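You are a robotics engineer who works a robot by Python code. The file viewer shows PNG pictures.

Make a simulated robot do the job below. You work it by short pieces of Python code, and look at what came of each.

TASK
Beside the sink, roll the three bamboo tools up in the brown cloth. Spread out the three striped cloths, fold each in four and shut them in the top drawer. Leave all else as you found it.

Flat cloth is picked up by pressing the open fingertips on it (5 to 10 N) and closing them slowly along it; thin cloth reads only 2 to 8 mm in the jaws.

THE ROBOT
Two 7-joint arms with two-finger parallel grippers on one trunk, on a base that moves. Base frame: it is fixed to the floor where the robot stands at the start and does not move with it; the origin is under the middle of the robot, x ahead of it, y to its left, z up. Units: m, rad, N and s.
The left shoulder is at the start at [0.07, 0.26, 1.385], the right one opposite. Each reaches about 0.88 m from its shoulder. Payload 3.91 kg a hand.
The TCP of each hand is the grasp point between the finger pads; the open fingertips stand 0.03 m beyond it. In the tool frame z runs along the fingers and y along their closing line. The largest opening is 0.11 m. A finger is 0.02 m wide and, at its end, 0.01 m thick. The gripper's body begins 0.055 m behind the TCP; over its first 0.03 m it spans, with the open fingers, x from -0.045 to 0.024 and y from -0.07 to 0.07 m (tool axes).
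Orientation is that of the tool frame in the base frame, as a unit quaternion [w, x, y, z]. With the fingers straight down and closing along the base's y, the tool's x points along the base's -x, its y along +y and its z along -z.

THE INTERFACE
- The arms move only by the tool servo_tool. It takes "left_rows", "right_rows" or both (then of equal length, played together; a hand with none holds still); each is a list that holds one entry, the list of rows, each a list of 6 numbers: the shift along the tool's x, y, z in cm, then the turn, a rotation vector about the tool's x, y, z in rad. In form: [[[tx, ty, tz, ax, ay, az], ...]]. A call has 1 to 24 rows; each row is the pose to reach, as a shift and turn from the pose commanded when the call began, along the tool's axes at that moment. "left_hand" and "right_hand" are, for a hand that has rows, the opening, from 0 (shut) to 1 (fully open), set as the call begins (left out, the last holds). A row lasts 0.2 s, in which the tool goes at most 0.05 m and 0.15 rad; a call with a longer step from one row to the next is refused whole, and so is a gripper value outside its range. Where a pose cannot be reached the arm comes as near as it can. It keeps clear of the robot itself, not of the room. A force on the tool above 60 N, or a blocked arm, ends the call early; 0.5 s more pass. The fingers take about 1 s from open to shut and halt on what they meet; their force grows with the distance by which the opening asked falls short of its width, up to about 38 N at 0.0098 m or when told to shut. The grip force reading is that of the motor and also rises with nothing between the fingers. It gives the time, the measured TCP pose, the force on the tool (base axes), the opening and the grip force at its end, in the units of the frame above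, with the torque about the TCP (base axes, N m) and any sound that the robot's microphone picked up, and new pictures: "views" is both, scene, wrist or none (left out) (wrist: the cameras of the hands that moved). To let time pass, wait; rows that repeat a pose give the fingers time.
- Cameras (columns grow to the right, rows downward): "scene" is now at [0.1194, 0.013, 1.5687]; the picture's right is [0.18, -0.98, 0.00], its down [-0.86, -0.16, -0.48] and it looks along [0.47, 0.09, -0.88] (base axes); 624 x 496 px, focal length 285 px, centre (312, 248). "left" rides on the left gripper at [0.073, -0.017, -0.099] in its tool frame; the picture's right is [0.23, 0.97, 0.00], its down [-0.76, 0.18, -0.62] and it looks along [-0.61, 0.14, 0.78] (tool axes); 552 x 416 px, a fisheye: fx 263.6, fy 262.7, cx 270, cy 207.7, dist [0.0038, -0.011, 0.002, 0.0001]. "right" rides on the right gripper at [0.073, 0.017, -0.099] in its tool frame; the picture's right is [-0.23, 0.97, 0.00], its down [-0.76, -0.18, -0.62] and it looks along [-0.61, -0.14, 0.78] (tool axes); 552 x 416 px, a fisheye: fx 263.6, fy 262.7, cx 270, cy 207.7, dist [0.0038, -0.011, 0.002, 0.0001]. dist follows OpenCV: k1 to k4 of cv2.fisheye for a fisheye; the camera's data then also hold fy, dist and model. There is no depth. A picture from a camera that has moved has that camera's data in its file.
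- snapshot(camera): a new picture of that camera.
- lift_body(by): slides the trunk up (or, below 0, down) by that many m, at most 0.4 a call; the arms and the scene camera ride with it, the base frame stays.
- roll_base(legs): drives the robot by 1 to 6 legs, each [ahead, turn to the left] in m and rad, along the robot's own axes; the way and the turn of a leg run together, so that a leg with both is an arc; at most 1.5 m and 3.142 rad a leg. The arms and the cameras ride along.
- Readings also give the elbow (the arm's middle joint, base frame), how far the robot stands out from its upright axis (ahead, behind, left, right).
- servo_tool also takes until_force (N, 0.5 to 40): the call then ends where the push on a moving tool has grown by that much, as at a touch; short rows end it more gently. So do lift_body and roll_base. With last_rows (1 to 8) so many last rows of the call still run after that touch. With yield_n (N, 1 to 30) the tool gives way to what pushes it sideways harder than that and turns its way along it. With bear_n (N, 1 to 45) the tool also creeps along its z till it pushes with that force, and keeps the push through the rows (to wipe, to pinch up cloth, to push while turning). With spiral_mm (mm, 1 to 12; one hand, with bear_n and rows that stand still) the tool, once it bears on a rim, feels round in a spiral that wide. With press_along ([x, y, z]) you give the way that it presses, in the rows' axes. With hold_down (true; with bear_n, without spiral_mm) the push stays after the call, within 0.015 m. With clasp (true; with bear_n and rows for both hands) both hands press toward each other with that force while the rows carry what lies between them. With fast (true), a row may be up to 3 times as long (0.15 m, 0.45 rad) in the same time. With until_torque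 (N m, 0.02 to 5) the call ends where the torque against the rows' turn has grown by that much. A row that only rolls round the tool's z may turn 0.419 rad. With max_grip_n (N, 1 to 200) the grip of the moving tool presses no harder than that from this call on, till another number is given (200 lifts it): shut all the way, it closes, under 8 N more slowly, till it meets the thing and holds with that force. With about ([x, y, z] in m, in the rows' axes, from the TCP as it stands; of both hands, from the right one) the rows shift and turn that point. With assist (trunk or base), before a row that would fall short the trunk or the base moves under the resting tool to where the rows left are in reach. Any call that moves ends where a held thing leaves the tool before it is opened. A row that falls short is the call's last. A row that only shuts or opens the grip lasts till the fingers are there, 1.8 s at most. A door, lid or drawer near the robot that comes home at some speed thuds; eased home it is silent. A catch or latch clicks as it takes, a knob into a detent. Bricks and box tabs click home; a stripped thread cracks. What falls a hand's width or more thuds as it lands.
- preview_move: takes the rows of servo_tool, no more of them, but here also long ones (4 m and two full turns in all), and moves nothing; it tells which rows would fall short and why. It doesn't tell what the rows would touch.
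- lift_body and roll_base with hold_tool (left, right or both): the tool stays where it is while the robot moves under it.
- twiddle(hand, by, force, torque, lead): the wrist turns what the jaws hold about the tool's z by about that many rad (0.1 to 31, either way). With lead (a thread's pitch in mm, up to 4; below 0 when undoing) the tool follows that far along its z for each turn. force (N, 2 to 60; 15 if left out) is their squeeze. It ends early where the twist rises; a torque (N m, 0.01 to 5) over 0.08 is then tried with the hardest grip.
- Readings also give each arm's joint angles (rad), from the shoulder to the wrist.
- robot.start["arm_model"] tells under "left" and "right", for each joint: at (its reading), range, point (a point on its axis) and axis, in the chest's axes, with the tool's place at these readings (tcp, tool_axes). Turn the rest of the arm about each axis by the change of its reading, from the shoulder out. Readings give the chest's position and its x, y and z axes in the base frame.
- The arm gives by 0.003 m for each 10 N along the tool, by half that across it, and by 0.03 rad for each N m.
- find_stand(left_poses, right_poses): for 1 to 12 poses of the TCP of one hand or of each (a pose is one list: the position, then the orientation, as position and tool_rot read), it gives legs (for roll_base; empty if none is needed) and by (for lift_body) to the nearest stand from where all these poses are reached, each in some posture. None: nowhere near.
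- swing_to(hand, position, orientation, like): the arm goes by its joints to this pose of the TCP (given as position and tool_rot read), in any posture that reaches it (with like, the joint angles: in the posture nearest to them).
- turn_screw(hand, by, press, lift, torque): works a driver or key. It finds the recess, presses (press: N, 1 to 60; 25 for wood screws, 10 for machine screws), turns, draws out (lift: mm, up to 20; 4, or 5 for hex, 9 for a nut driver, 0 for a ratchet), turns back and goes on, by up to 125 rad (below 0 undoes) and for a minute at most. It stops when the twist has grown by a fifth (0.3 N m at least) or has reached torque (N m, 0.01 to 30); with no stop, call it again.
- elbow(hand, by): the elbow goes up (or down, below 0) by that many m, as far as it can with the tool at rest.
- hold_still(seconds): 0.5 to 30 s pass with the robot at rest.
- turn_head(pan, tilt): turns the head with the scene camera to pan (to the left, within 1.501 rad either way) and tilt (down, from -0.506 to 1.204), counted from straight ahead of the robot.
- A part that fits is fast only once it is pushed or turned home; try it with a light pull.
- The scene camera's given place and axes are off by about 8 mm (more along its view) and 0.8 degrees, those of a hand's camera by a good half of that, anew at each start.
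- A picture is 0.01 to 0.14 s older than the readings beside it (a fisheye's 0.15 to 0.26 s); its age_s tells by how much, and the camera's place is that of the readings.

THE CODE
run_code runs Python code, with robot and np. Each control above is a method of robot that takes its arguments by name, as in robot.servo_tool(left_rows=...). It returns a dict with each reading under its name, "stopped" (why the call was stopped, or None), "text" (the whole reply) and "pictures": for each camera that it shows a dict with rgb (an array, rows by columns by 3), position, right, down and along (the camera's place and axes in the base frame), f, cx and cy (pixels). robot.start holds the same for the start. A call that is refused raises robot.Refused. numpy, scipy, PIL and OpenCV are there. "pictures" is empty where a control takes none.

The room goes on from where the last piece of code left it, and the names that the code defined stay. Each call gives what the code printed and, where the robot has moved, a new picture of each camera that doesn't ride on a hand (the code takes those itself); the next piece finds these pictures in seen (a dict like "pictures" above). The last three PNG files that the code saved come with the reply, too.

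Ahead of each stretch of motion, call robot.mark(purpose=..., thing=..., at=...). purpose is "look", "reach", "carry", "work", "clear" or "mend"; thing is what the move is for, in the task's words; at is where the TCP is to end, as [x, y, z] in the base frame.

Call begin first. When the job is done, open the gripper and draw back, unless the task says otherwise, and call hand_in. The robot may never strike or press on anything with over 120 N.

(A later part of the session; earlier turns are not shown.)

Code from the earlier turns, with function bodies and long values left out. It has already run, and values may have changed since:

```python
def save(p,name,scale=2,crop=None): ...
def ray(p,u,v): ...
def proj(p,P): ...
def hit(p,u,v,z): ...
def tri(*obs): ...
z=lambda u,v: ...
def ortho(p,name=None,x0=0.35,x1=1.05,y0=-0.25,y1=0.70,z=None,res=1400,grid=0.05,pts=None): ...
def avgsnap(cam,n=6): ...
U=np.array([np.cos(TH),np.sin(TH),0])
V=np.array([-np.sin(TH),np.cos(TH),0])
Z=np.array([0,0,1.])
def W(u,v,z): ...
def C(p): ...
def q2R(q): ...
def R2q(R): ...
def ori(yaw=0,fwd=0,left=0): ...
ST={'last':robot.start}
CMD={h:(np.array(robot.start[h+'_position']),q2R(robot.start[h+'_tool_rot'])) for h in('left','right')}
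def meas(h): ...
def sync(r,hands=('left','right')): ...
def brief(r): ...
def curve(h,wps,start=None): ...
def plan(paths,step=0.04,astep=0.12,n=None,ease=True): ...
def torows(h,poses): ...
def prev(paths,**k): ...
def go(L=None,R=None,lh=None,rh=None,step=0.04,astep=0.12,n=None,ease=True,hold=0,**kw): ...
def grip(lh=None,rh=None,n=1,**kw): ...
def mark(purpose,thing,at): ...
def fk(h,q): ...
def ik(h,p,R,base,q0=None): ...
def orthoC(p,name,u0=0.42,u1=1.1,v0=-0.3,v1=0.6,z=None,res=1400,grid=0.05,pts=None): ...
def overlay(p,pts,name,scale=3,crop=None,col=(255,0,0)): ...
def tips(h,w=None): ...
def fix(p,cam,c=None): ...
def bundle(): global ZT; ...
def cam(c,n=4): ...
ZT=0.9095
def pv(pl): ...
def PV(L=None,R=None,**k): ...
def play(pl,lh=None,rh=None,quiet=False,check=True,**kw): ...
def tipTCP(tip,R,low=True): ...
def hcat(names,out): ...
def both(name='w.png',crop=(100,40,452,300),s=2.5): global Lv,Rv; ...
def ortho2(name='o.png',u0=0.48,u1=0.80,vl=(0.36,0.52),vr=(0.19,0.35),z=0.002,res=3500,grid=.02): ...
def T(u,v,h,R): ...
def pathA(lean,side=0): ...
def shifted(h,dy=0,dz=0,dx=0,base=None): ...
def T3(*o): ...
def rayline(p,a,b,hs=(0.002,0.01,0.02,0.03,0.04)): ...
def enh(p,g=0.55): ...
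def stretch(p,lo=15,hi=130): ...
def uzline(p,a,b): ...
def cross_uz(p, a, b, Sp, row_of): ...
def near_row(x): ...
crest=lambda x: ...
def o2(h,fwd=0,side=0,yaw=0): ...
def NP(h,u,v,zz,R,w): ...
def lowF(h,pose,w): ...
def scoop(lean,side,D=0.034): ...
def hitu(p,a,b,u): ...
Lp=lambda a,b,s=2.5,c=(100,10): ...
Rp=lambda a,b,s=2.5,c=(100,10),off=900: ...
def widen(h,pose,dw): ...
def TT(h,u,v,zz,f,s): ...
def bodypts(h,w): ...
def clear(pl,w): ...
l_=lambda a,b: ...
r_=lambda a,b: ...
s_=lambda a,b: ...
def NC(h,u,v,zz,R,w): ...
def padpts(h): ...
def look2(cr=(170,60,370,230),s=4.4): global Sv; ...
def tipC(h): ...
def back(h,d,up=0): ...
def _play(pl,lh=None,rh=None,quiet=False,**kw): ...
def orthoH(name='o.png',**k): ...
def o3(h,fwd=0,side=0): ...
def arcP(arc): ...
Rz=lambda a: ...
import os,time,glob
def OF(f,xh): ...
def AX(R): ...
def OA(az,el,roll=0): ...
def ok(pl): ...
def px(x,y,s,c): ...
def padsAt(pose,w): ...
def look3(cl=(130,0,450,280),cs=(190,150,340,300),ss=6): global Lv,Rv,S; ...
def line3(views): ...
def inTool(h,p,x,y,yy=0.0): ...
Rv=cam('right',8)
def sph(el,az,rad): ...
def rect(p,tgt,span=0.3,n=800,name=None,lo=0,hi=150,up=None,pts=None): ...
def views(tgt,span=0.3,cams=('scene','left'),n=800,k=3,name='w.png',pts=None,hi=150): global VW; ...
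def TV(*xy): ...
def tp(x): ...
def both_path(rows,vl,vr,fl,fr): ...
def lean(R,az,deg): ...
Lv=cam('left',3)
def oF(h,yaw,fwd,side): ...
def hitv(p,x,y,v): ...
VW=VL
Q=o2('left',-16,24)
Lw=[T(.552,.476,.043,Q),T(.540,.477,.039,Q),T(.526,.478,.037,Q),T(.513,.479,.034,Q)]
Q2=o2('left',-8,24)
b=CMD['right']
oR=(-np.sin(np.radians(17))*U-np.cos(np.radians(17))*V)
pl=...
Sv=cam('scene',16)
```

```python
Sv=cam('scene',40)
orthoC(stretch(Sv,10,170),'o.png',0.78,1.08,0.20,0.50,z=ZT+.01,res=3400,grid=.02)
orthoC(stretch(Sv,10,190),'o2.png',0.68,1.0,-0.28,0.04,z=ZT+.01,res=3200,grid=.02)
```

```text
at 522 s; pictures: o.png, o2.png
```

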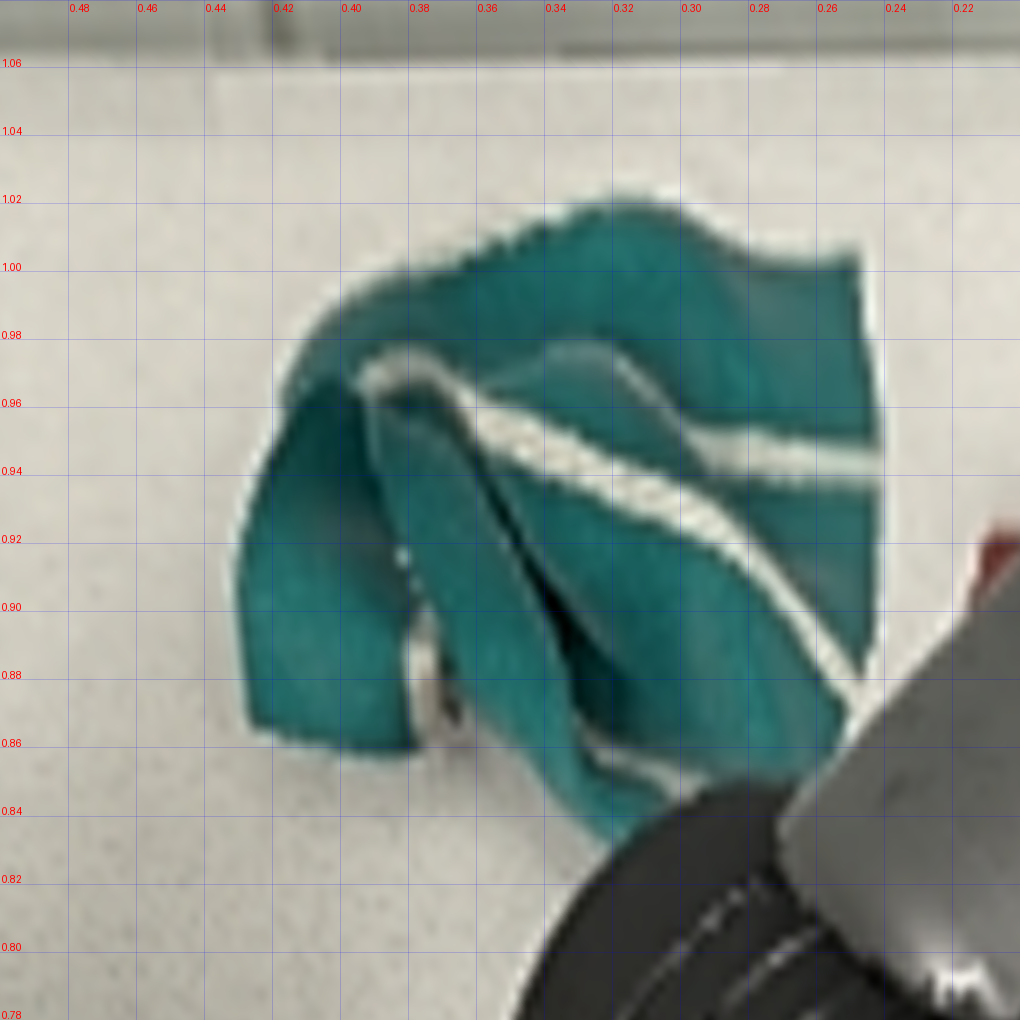

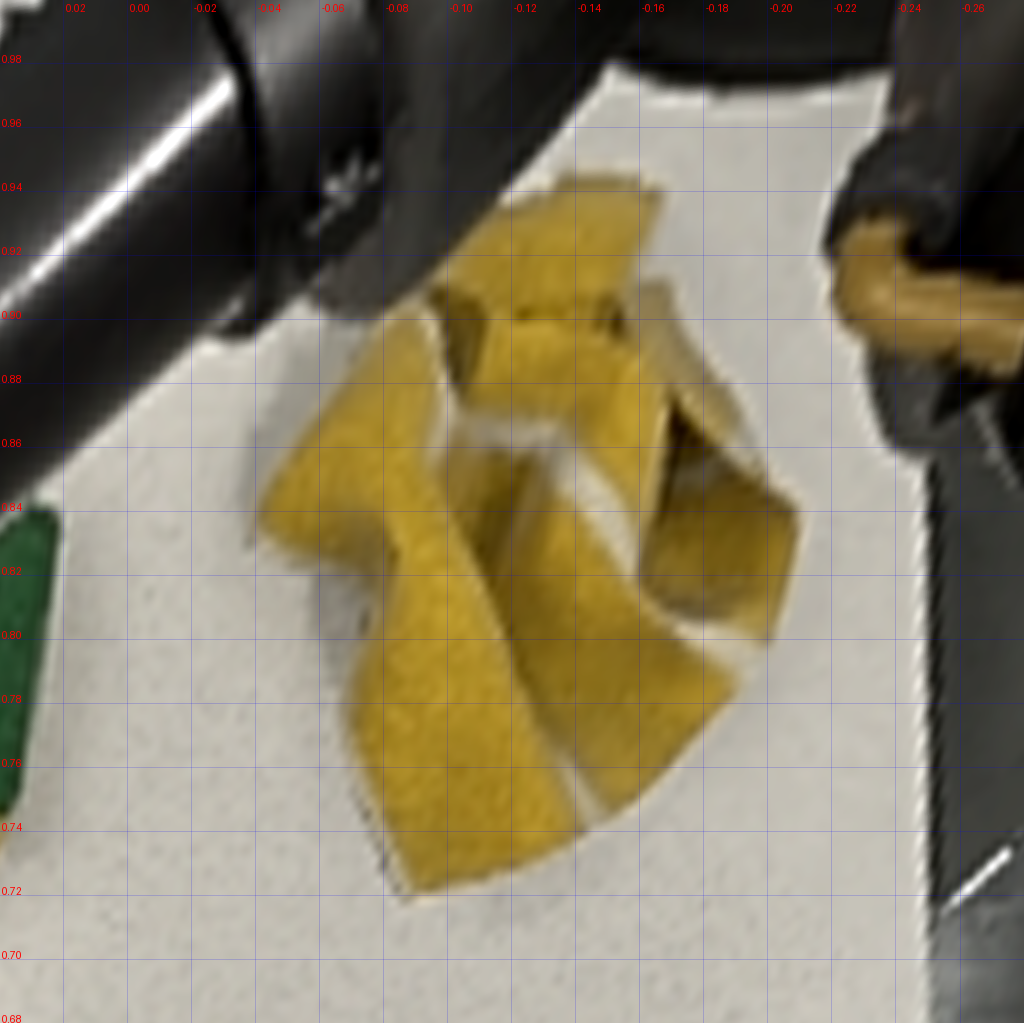

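```python
QB=lean(ori(0),0,18)
Lw=[T(.56,.50,.085,lean(ori(-75),-80,16)),T(.70,.38,.09,lean(ori(-30),-20,14)),T(.805,.296,.055,QB)]
QRw=lean(ori(90),70,22)
Rw=[T(.51,.21,.08,lean(ori(78),80,10)),T(.58,.16,.09,lean(ori(85),75,18)),T(.66,.13,.09,QRw)]
pl=plan({'left':Lw,'right':Rw},.04,.13);cl=clear(pl,.04);t=pv(pl)['text'];print(len(pl['left']),cl,t[:300])
if min(min(c) for c in cl.values())>0 and 'every' in t:
    mark('reach','corner of the teal striped cloth',T(.828,.293,0,QB)[0])
    r=play(pl,lh=0.036,rh=0.036)
    Sv=cam('scene',16);orthoC(stretch(Sv,15,130),'o.png',0.42,0.62,0.2,0.54,z=ZT+.015,res=3600,grid=.02)
    save(stretch(cam('left',6),5,200),'l.png',2)
    views((0.85,0.32,0.01),0.22,('right','left'),900,k=10,hi=170)
```

```text
14 {'left': (0.0496, 0.1167), 'right': (0.0565, 0.1394)} every row is in reach
t=525.9 stop=None
  l uvz=[0.7962 0.2964 0.9936] F=[-0.2  0.1  0.5] w=0.0357 g=0.1 q=[ 1.37 -0.02 -1.7   0.96 -1.17 -0.35  2.5 ]
  r uvz=[0.6562 0.1188 1.0279] F=[0.6 0.3 0. ] w=0.0365 g=0.1 q=[ 1.55  0.59 -1.95  1.9  -0.82 -0.18  1.25]
  left joints allow a turn about the tool's z of: [6.109, -3.142]
  right joints allow a turn about the tool's z of: [1.745, -4.363]
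at 526 s; pictures: scene, o.png, l.png, w.png
```

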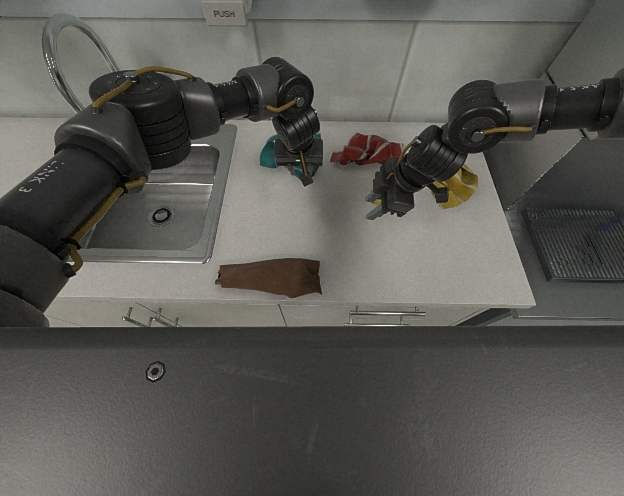

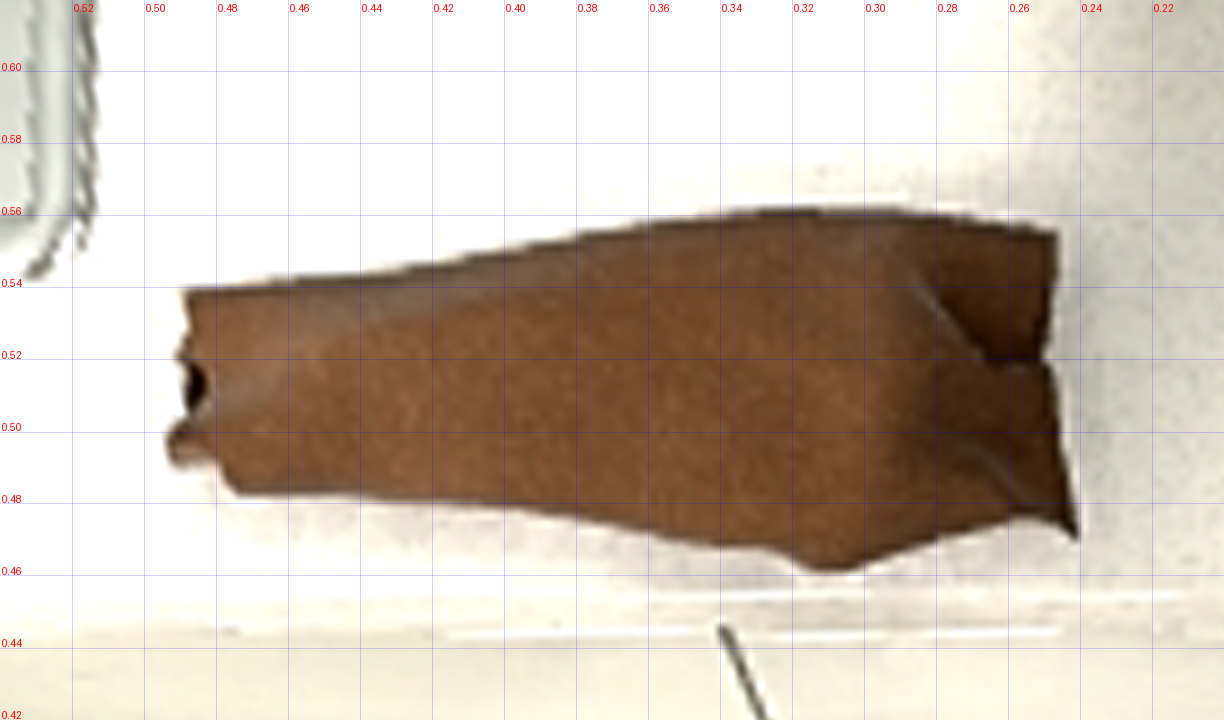

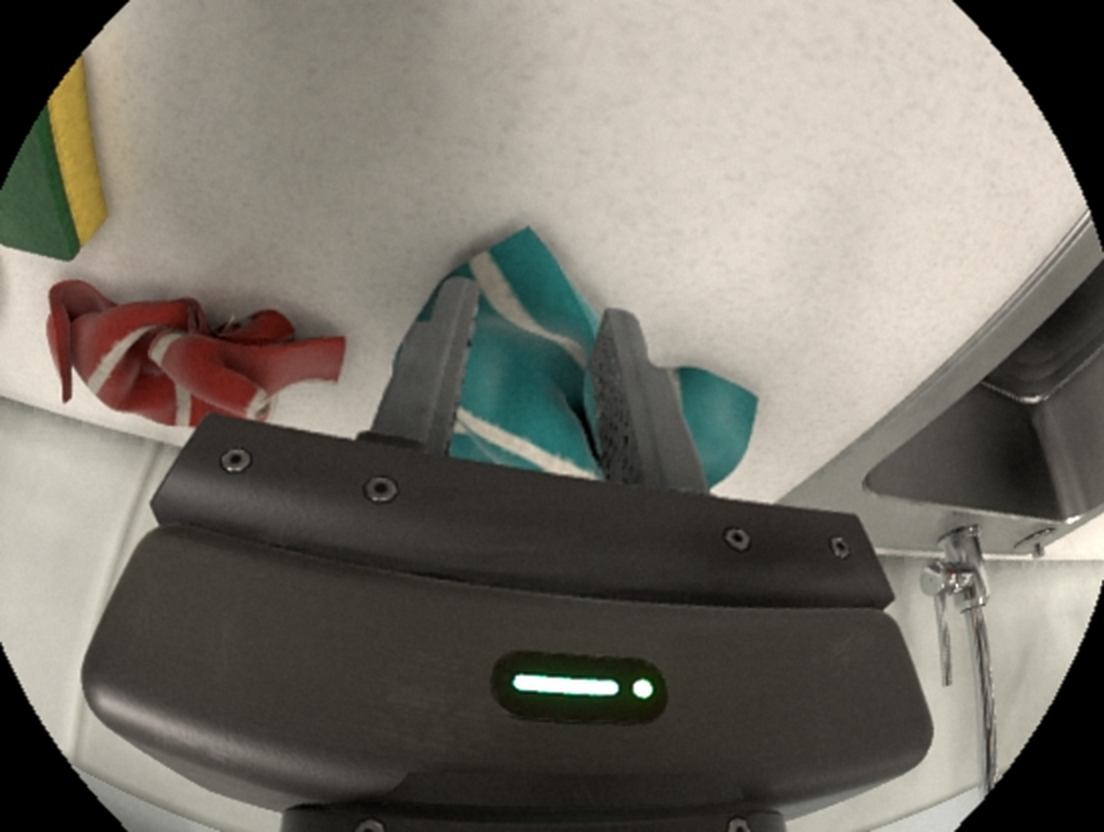

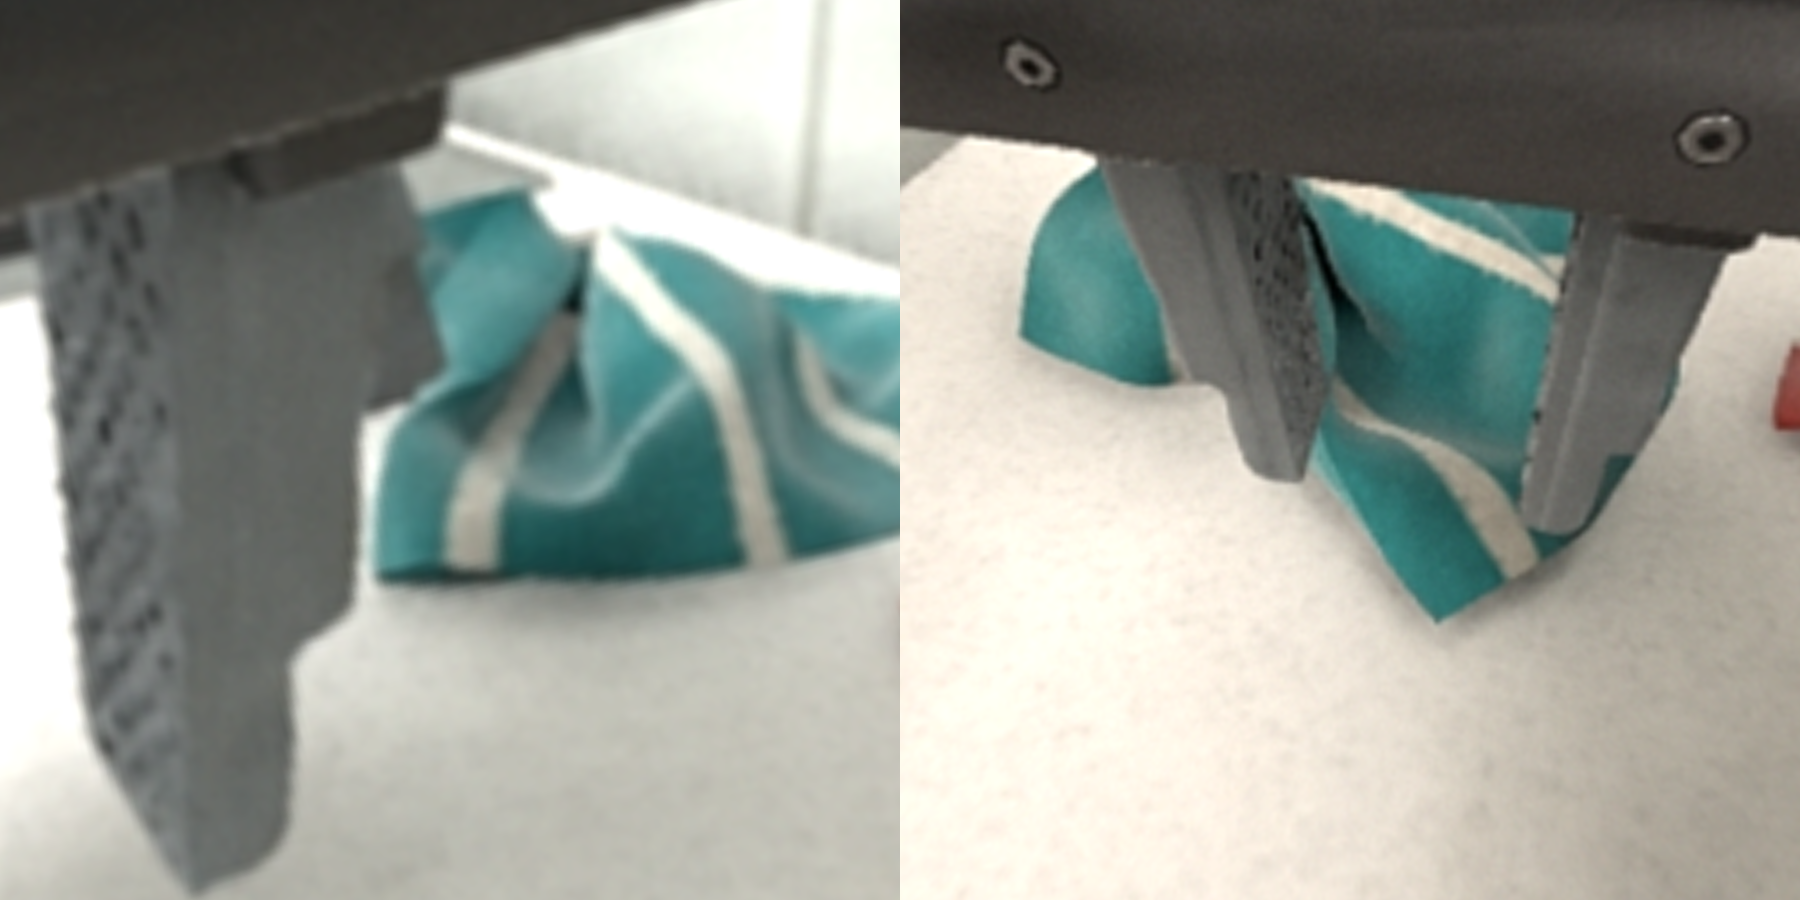

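```python
print(TV((378,578),(1438,622)))
QB=lean(ori(8),5,18)
r=go(L=[T(.818,.298,.030,QB),T(.826,.300,.0055,QB)],step=.014,quiet=True)
mark('work','teal striped cloth',T(.826,.300,.0055,QB)[0])
r=grip(lh=0,n=4,max_grip_n=12,check=False)
save(stretch(cam('left',3),5,200),'l.png',2)
```

```text
(array([0.8101, 0.2904, 0.0014]), [0.0012, 0.0012])
t=530.5 stop=None
  l uvz=[0.8172 0.2988 0.9457] F=[ 1.2 -0.3  5.8] w=0.0027 g=12.5 q=[ 1.28 -0.14 -1.72  0.62 -1.05 -0.31  2.41]
  r uvz=[0.6557 0.1184 1.0279] F=[0.7 0.3 0.3] w=0.0365 g=0.1 q=[ 1.55  0.59 -1.95  1.9  -0.82 -0.18  1.25]
  left joints allow a turn about the tool's z of: [5.934, -2.793]
at 531 s; pictures: scene, l.png
```

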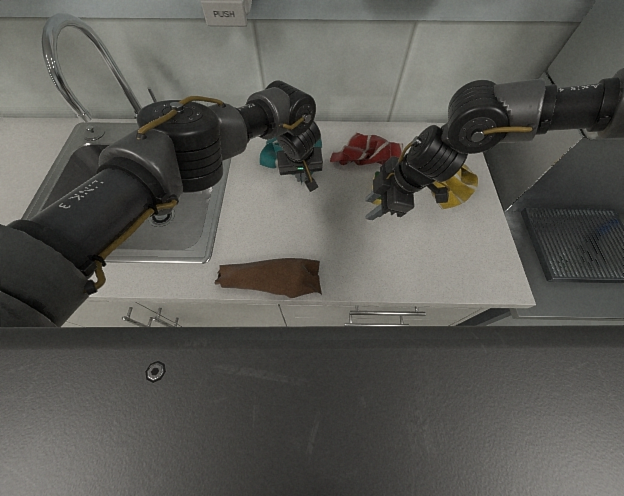

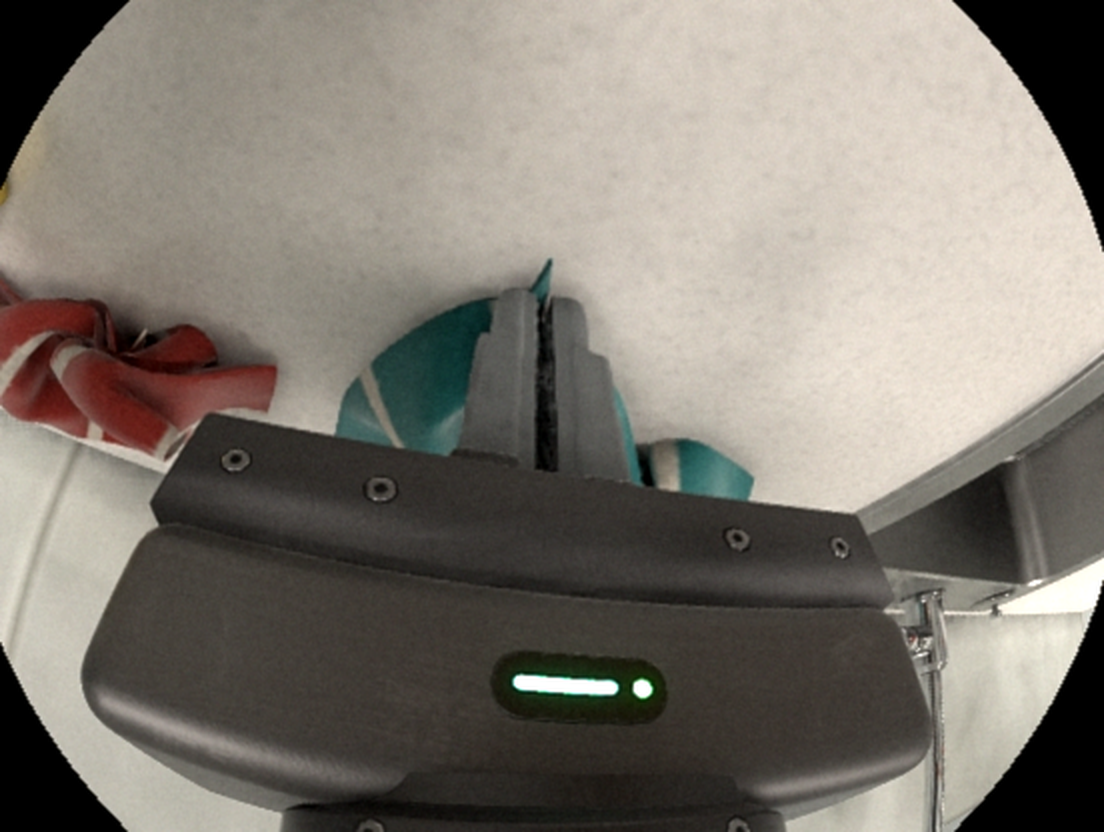

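```python
Lw=[T(.81,.300,.016,lean(ori(4),-5,18)),T(.72,.305,.028,lean(ori(-12),-55,20)),T(.625,.315,.028,lean(ori(-25),-85,35))]
pl=plan({'left':Lw},.025,.1);print(clear(pl,.003))
mark('carry','teal striped cloth',Lw[-1][0])
r=play(pl)
Sv=cam('scene',20);orthoC(stretch(Sv,10,170),'o.png',0.56,0.96,0.12,0.52,z=ZT+.005,res=2500,grid=.02)
save(stretch(cam('left',4),5,200),'l.png',2);save(stretch(cam('right',4),5,200),'r.png',2)
```

```text
{'left': (0.0093, 0.056)}
t=532.9 stop=None
  l uvz=[0.6233 0.3318 0.9623] F=[-0.2  0.2  0.3] w=0.0027 g=11.8 q=[ 1.12  0.55 -1.6   1.74 -0.79 -0.16  2.1 ]
  r uvz=[0.6561 0.119  1.028 ] F=[0.7 0.2 0.2] w=0.0365 g=0.0 q=[ 1.55  0.59 -1.95  1.91 -0.82 -0.17  1.25]
  left joints allow a turn about the tool's z of: [5.411, -1.047]
at 533 s; pictures: scene, o.png, l.png, r.png
```

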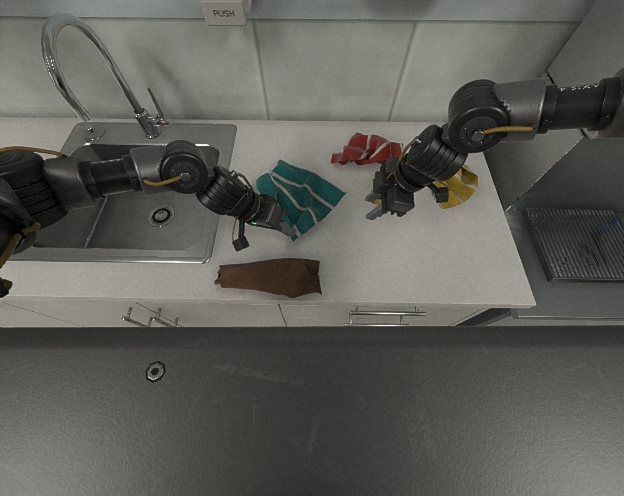

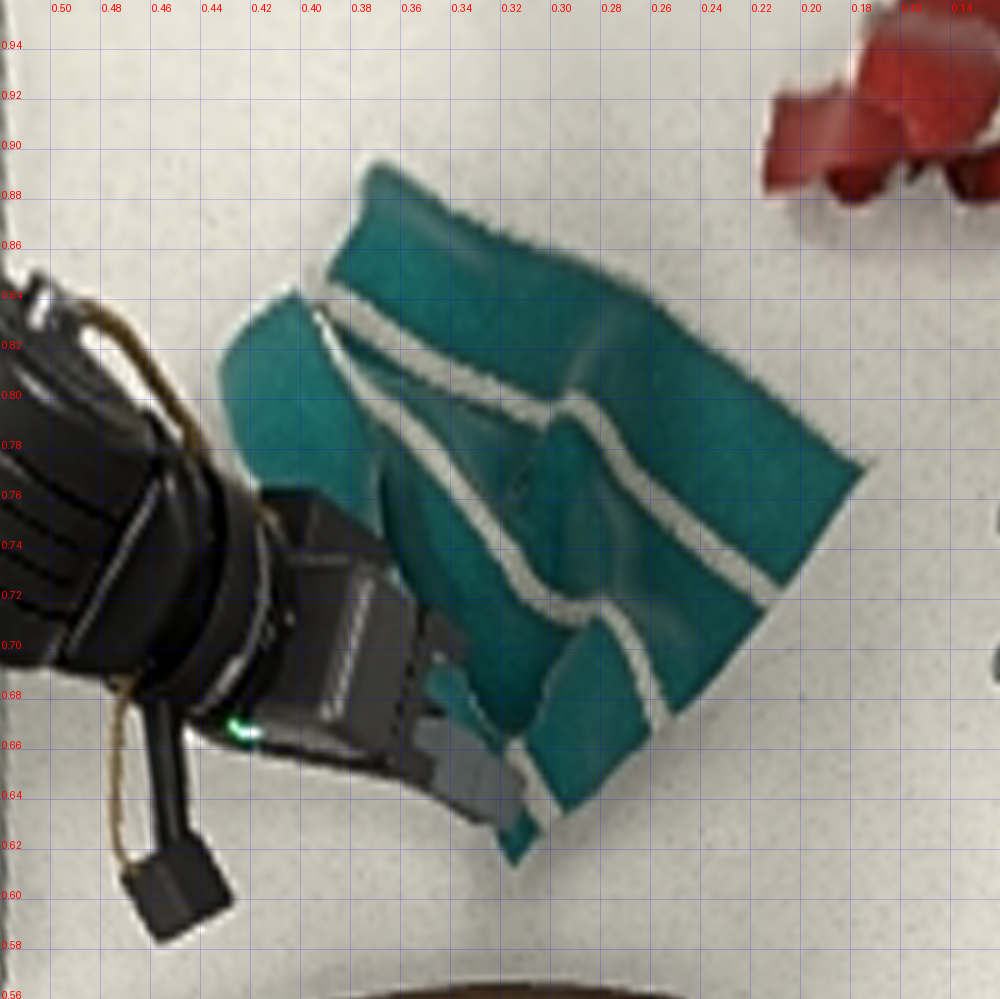

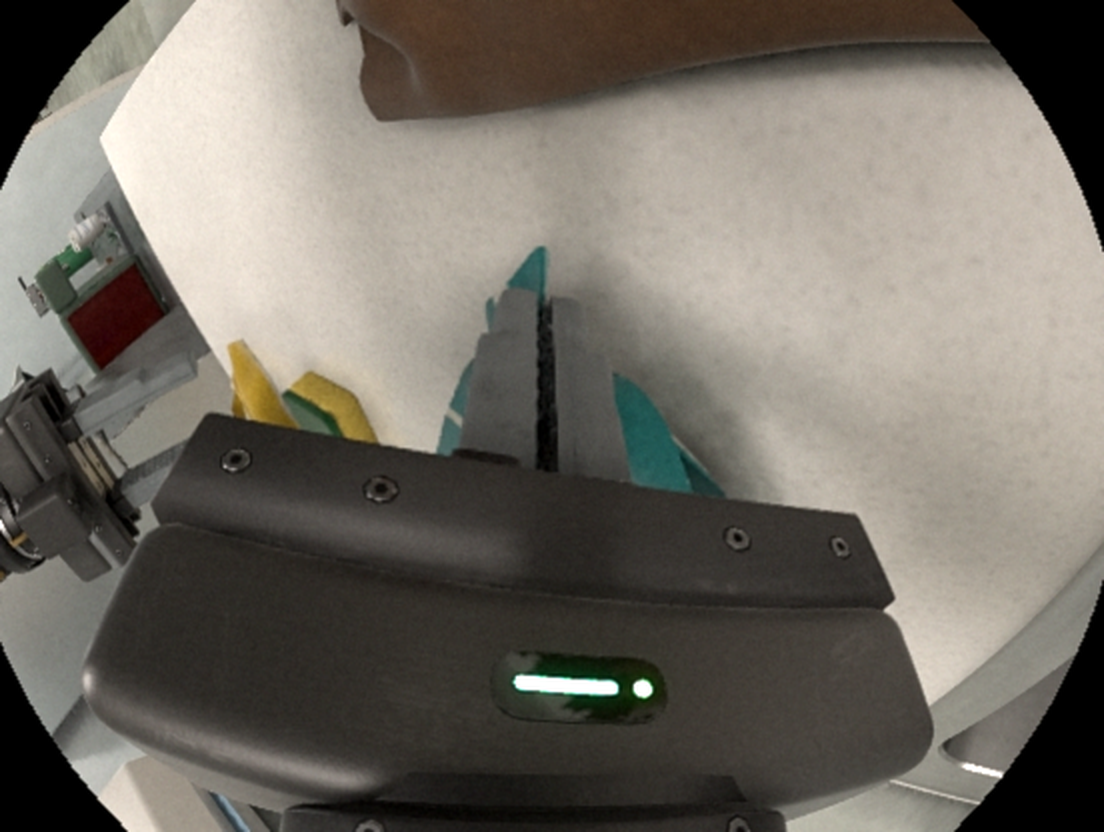

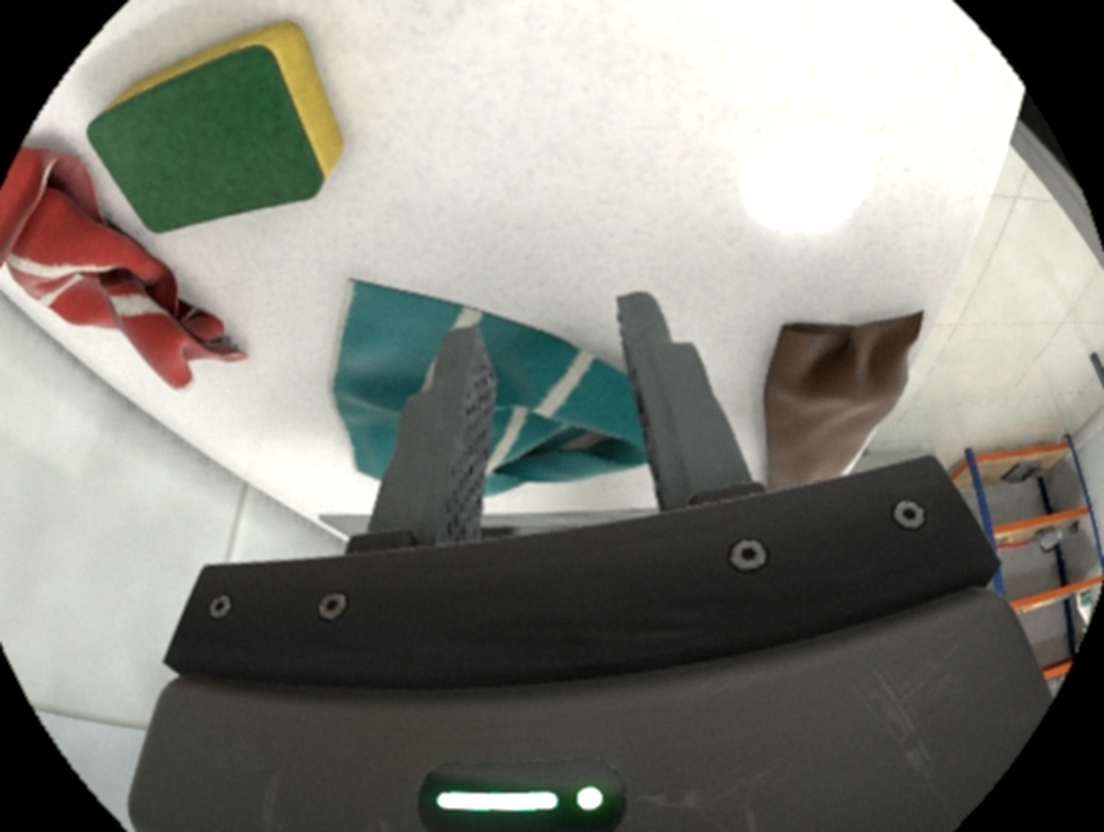

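```python
Q0=CMD['left'][1]
mark('clear','teal striped cloth',T(.62,.33,.06,Q0)[0])
r=play({'left':[T(.624,.315,.022,Q0),T(.623,.316,.020,Q0),back('left',.008),back('left',.025,.004)]},lh=0.036,max_grip_n=200,quiet=True)
QA2=lean(ori(-162),18,26);QA=ori(96)
Lw=[T(.66,.37,.085,lean(ori(-70),-60,24)),T(.77,.385,.09,lean(ori(-125),-10,20)),T(.862,.360,.048,QA2)]
Rw=[T(.69,.15,.08,lean(ori(92),70,16)),T(.74,.185,.06,lean(ori(95),70,6)),T(.770,.203,.030,QA)]
pl=plan({'left':Lw,'right':Rw},.04,.13);cl=clear(pl,.04);t=pv(pl)['text'];print(len(pl['left']),cl,t[:300])
if min(min(c) for c in cl.values())>0 and 'every' in t:
    mark('reach','two corners of the teal striped cloth',T(.770,.203,0,QA)[0])
    r=play(pl,lh=0.036,rh=0.036)
    both(crop=(60,0,500,330),s=2)
    views((0.875,0.36,0.005),0.14,('scene','left'),800,k=10,hi=190,name='w1.png');VL=VW
    orthoC(Rv,'o.png',0.72,0.82,0.15,0.25,z=ZT+.002,res=7000,grid=.01,pts=[C(p) for p in tips('right')])
```

```text
22 {'left': (0.04, 0.0864), 'right': (0.03, 0.115)} every row is in reach
t=539.4 stop=None
  l uvz=[0.8499 0.3562 0.9846] F=[0.3 0.3 0.2] w=0.0357 g=0.0 q=[ 1.48 -0.09 -2.17  0.84 -0.95 -0.14 -0.23]
  r uvz=[0.7706 0.2031 0.9693] F=[0.6 0.3 0.3] w=0.0365 g=0.0 q=[ 1.48 -0.1  -2.15  0.83 -1.06  0.3   0.96]
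  left joints allow a turn about the tool's z of: [2.967, -6.283]
  right joints allow a turn about the tool's z of: [2.618, -4.189]
at 539 s; pictures: scene, w.png, w1.png, o.png
```

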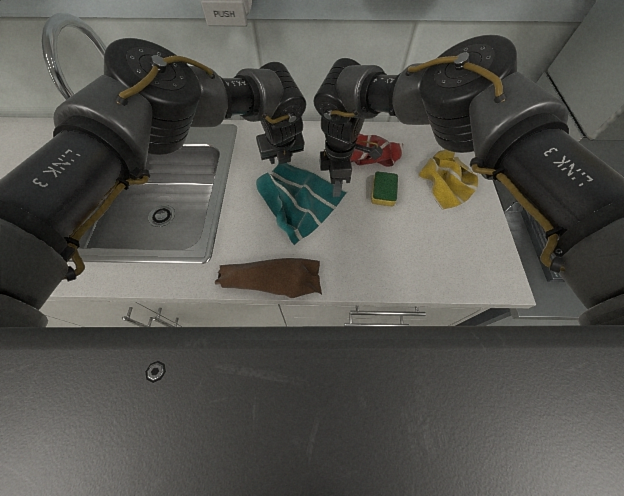

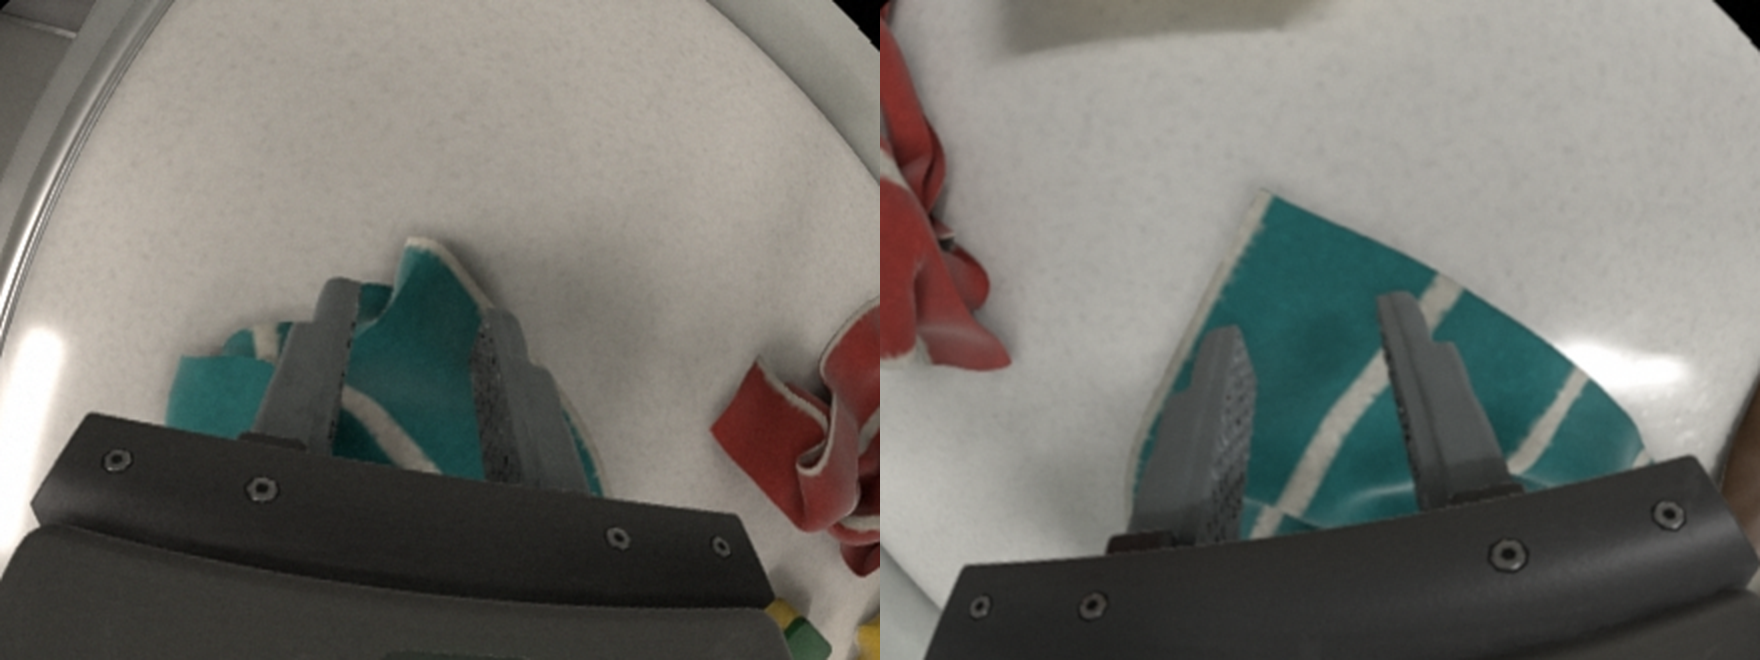

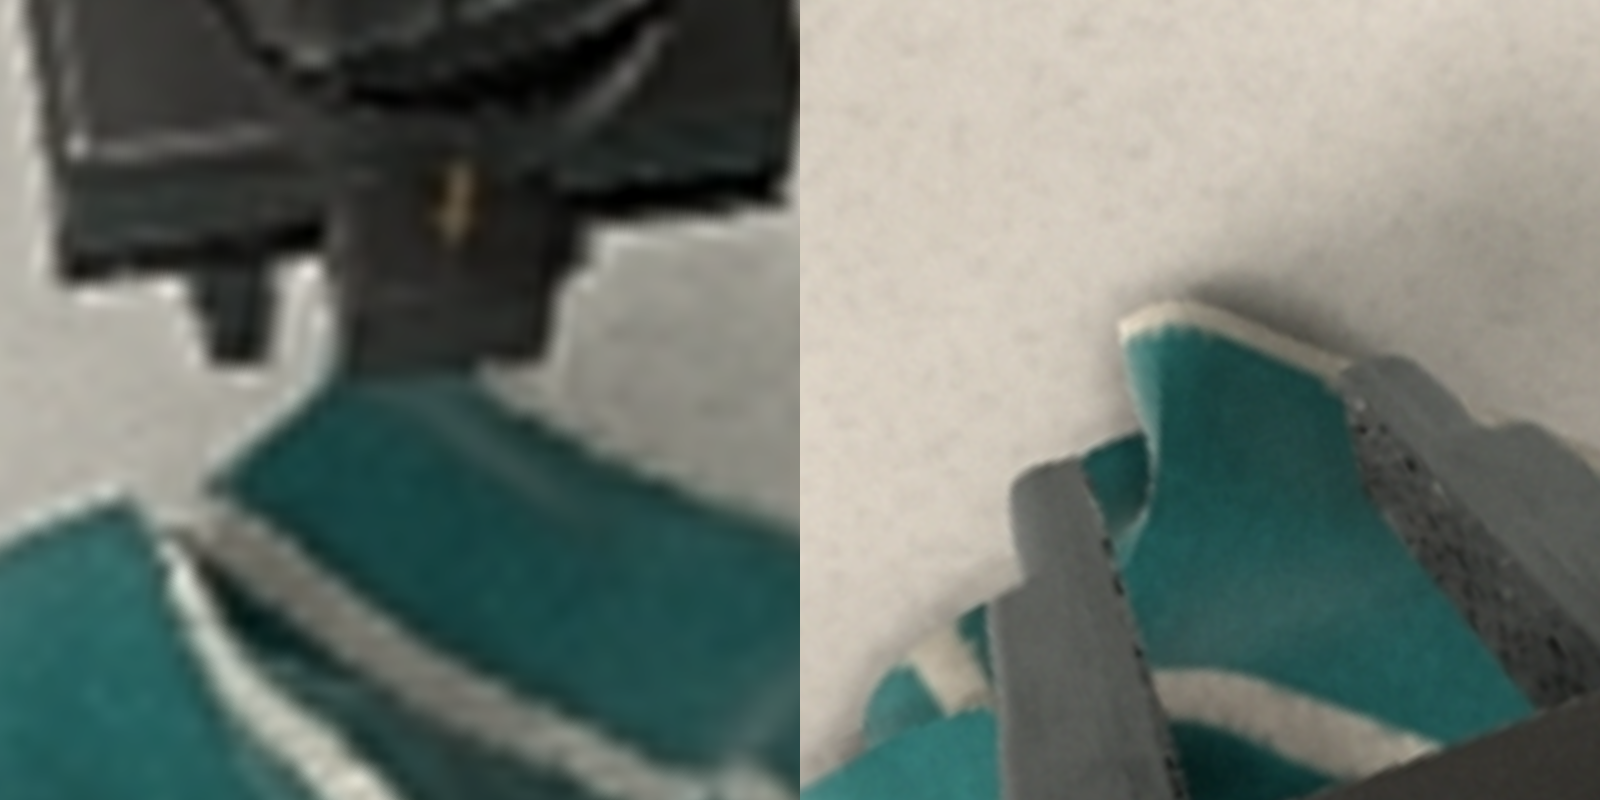

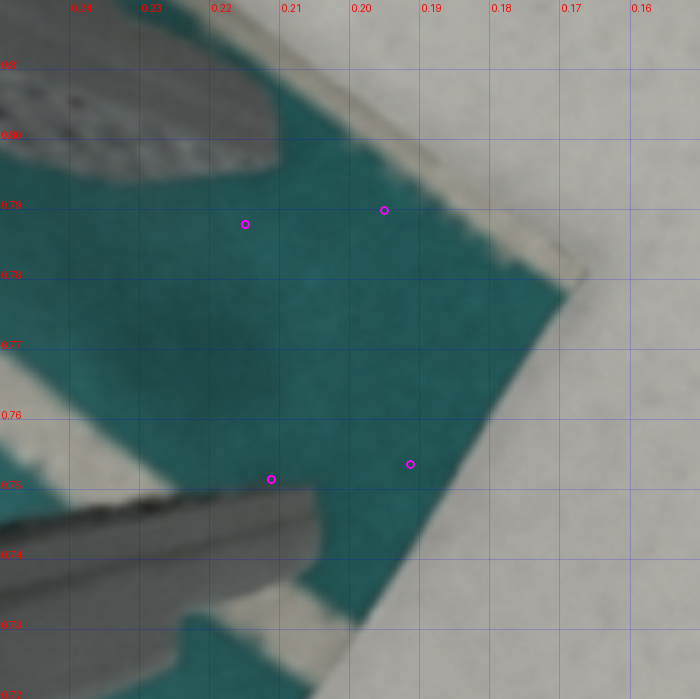

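```python
for nm,xy,uv in[('corner',(1120,328),(0.893,0.376)),('apex',(1180,303),(0.897,0.366)),('edge',(1152,490),(0.873,0.378))]:
    print(nm,T3((VL['left'],xy[0]-800,xy[1]),(Sv,*proj(Sv,W(*uv,ZT+.005)))),[C(hit(VL['left'],xy[0]-800,xy[1],ZT+z)).round(3)[:2] for z in(0,.01,.02)])
orthoC(Lv,'o.png',0.83,0.93,0.31,0.41,z=ZT+.008,res=7000,grid=.01,pts=[C(p) for p in tips('left')])
save(stretch(cam('right',10),5,200),'r.png',2)
```

```text
corner (array([0.8866, 0.3744, 0.0117]), [0.0003, 0.0003]) [array([0.888, 0.374]), array([0.887, 0.374]), array([0.886, 0.374])]
apex (array([0.891 , 0.3645, 0.0114]), [0.0005, 0.0005]) [array([0.893, 0.363]), array([0.891, 0.364]), array([0.89 , 0.365])]
edge (array([0.8588, 0.3721, 0.0209]), [0.003, 0.003]) [array([0.859, 0.368]), array([0.859, 0.369]), array([0.86 , 0.369])]
at 539 s; pictures: o.png, r.png
```

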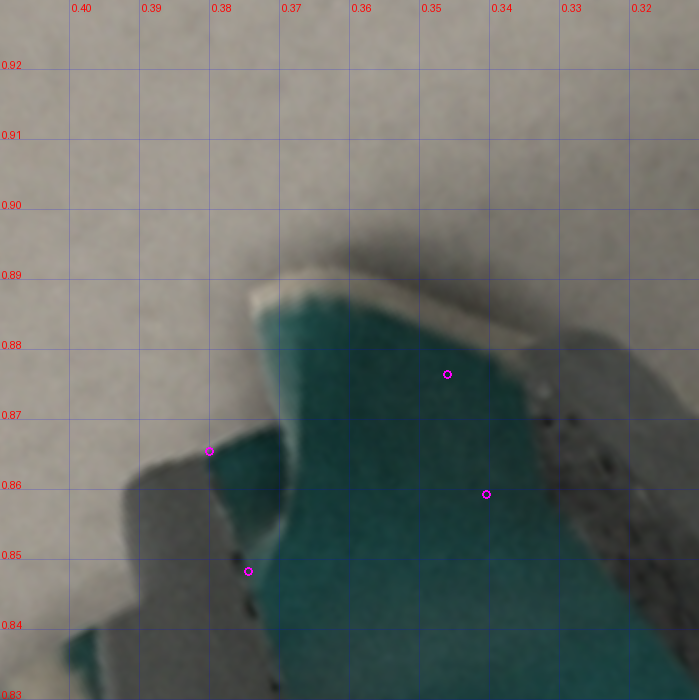

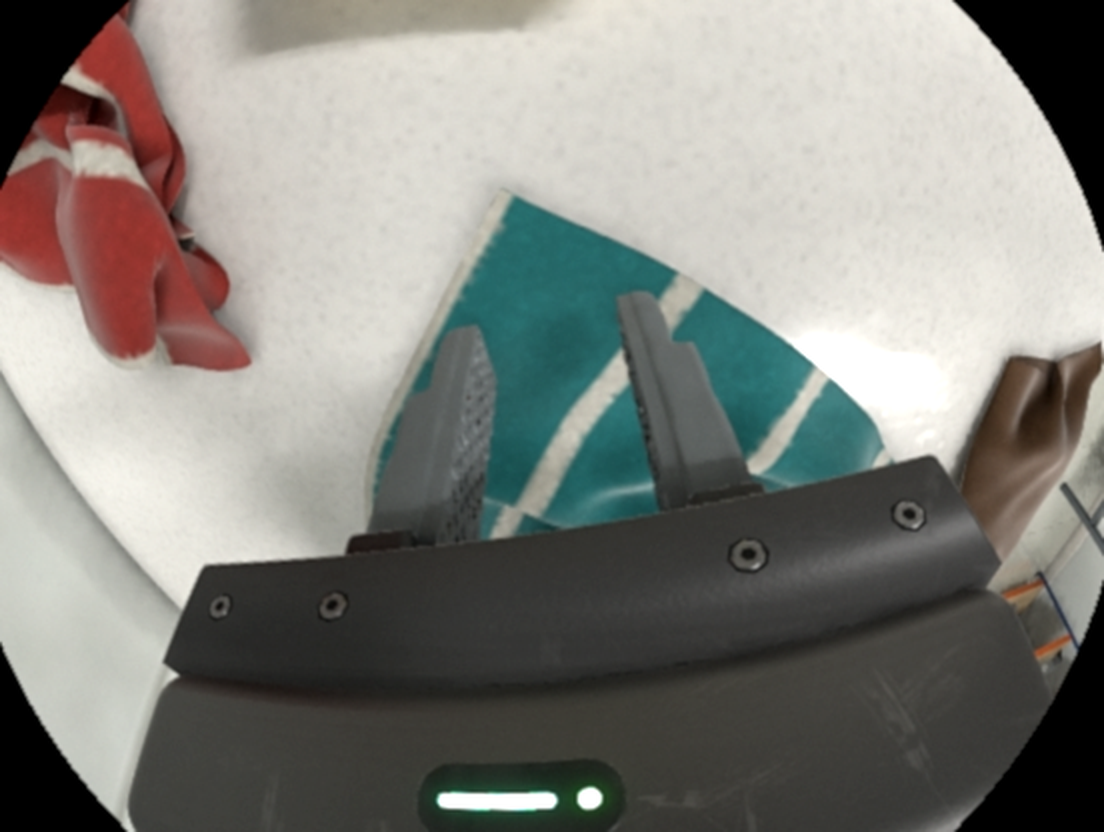

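```python
QA2=lean(ori(-175),5,24);QA=ori(101)
r=go([T(.872,.365,.026,QA2),T(.877,.367,.0078,QA2)],[T(.7753,.1965,.012,QA),T(.7753,.1965,-.0004,QA)],step=.009,ease=False,hold=2,lh=0.032)
def bal(h,r=None):
    """where the push acts along the closing line, in units of half the finger spacing (+ = tool +y finger)"""
    r=r or ST['last'];R=meas(h)[1];F=R.inv().apply(r[h+'_contact_force']);M=R.inv().apply(r[h+'_moment'])
    y=(M[0]+0.03*F[1])/F[2];return round(-F[2],1),round(y/(r[h+'_grip_width']/2+.003),2)
print(bal('right'))
both(crop=(130,40,430,260),s=3)
```

```text
t=541.7 stop=None
  l uvz=[0.8651 0.3658 0.9454] F=[-0.4 -0.   2. ] w=0.0315 g=0.0 q=[ 1.38 -0.08 -2.19  0.67 -0.79 -0.02 -0.56]
  r uvz=[0.7762 0.1965 0.9417] F=[ 0.8 -0.7  7.1] w=0.0365 g=0.1 q=[ 1.42 -0.14 -2.24  0.71 -1.01  0.36  0.84]
  left joints allow a turn about the tool's z of: [2.618, -6.283]
  right joints allow a turn about the tool's z of: [2.793, -4.014]
(7.1, 1.54)
at 542 s; pictures: scene, w.png
```

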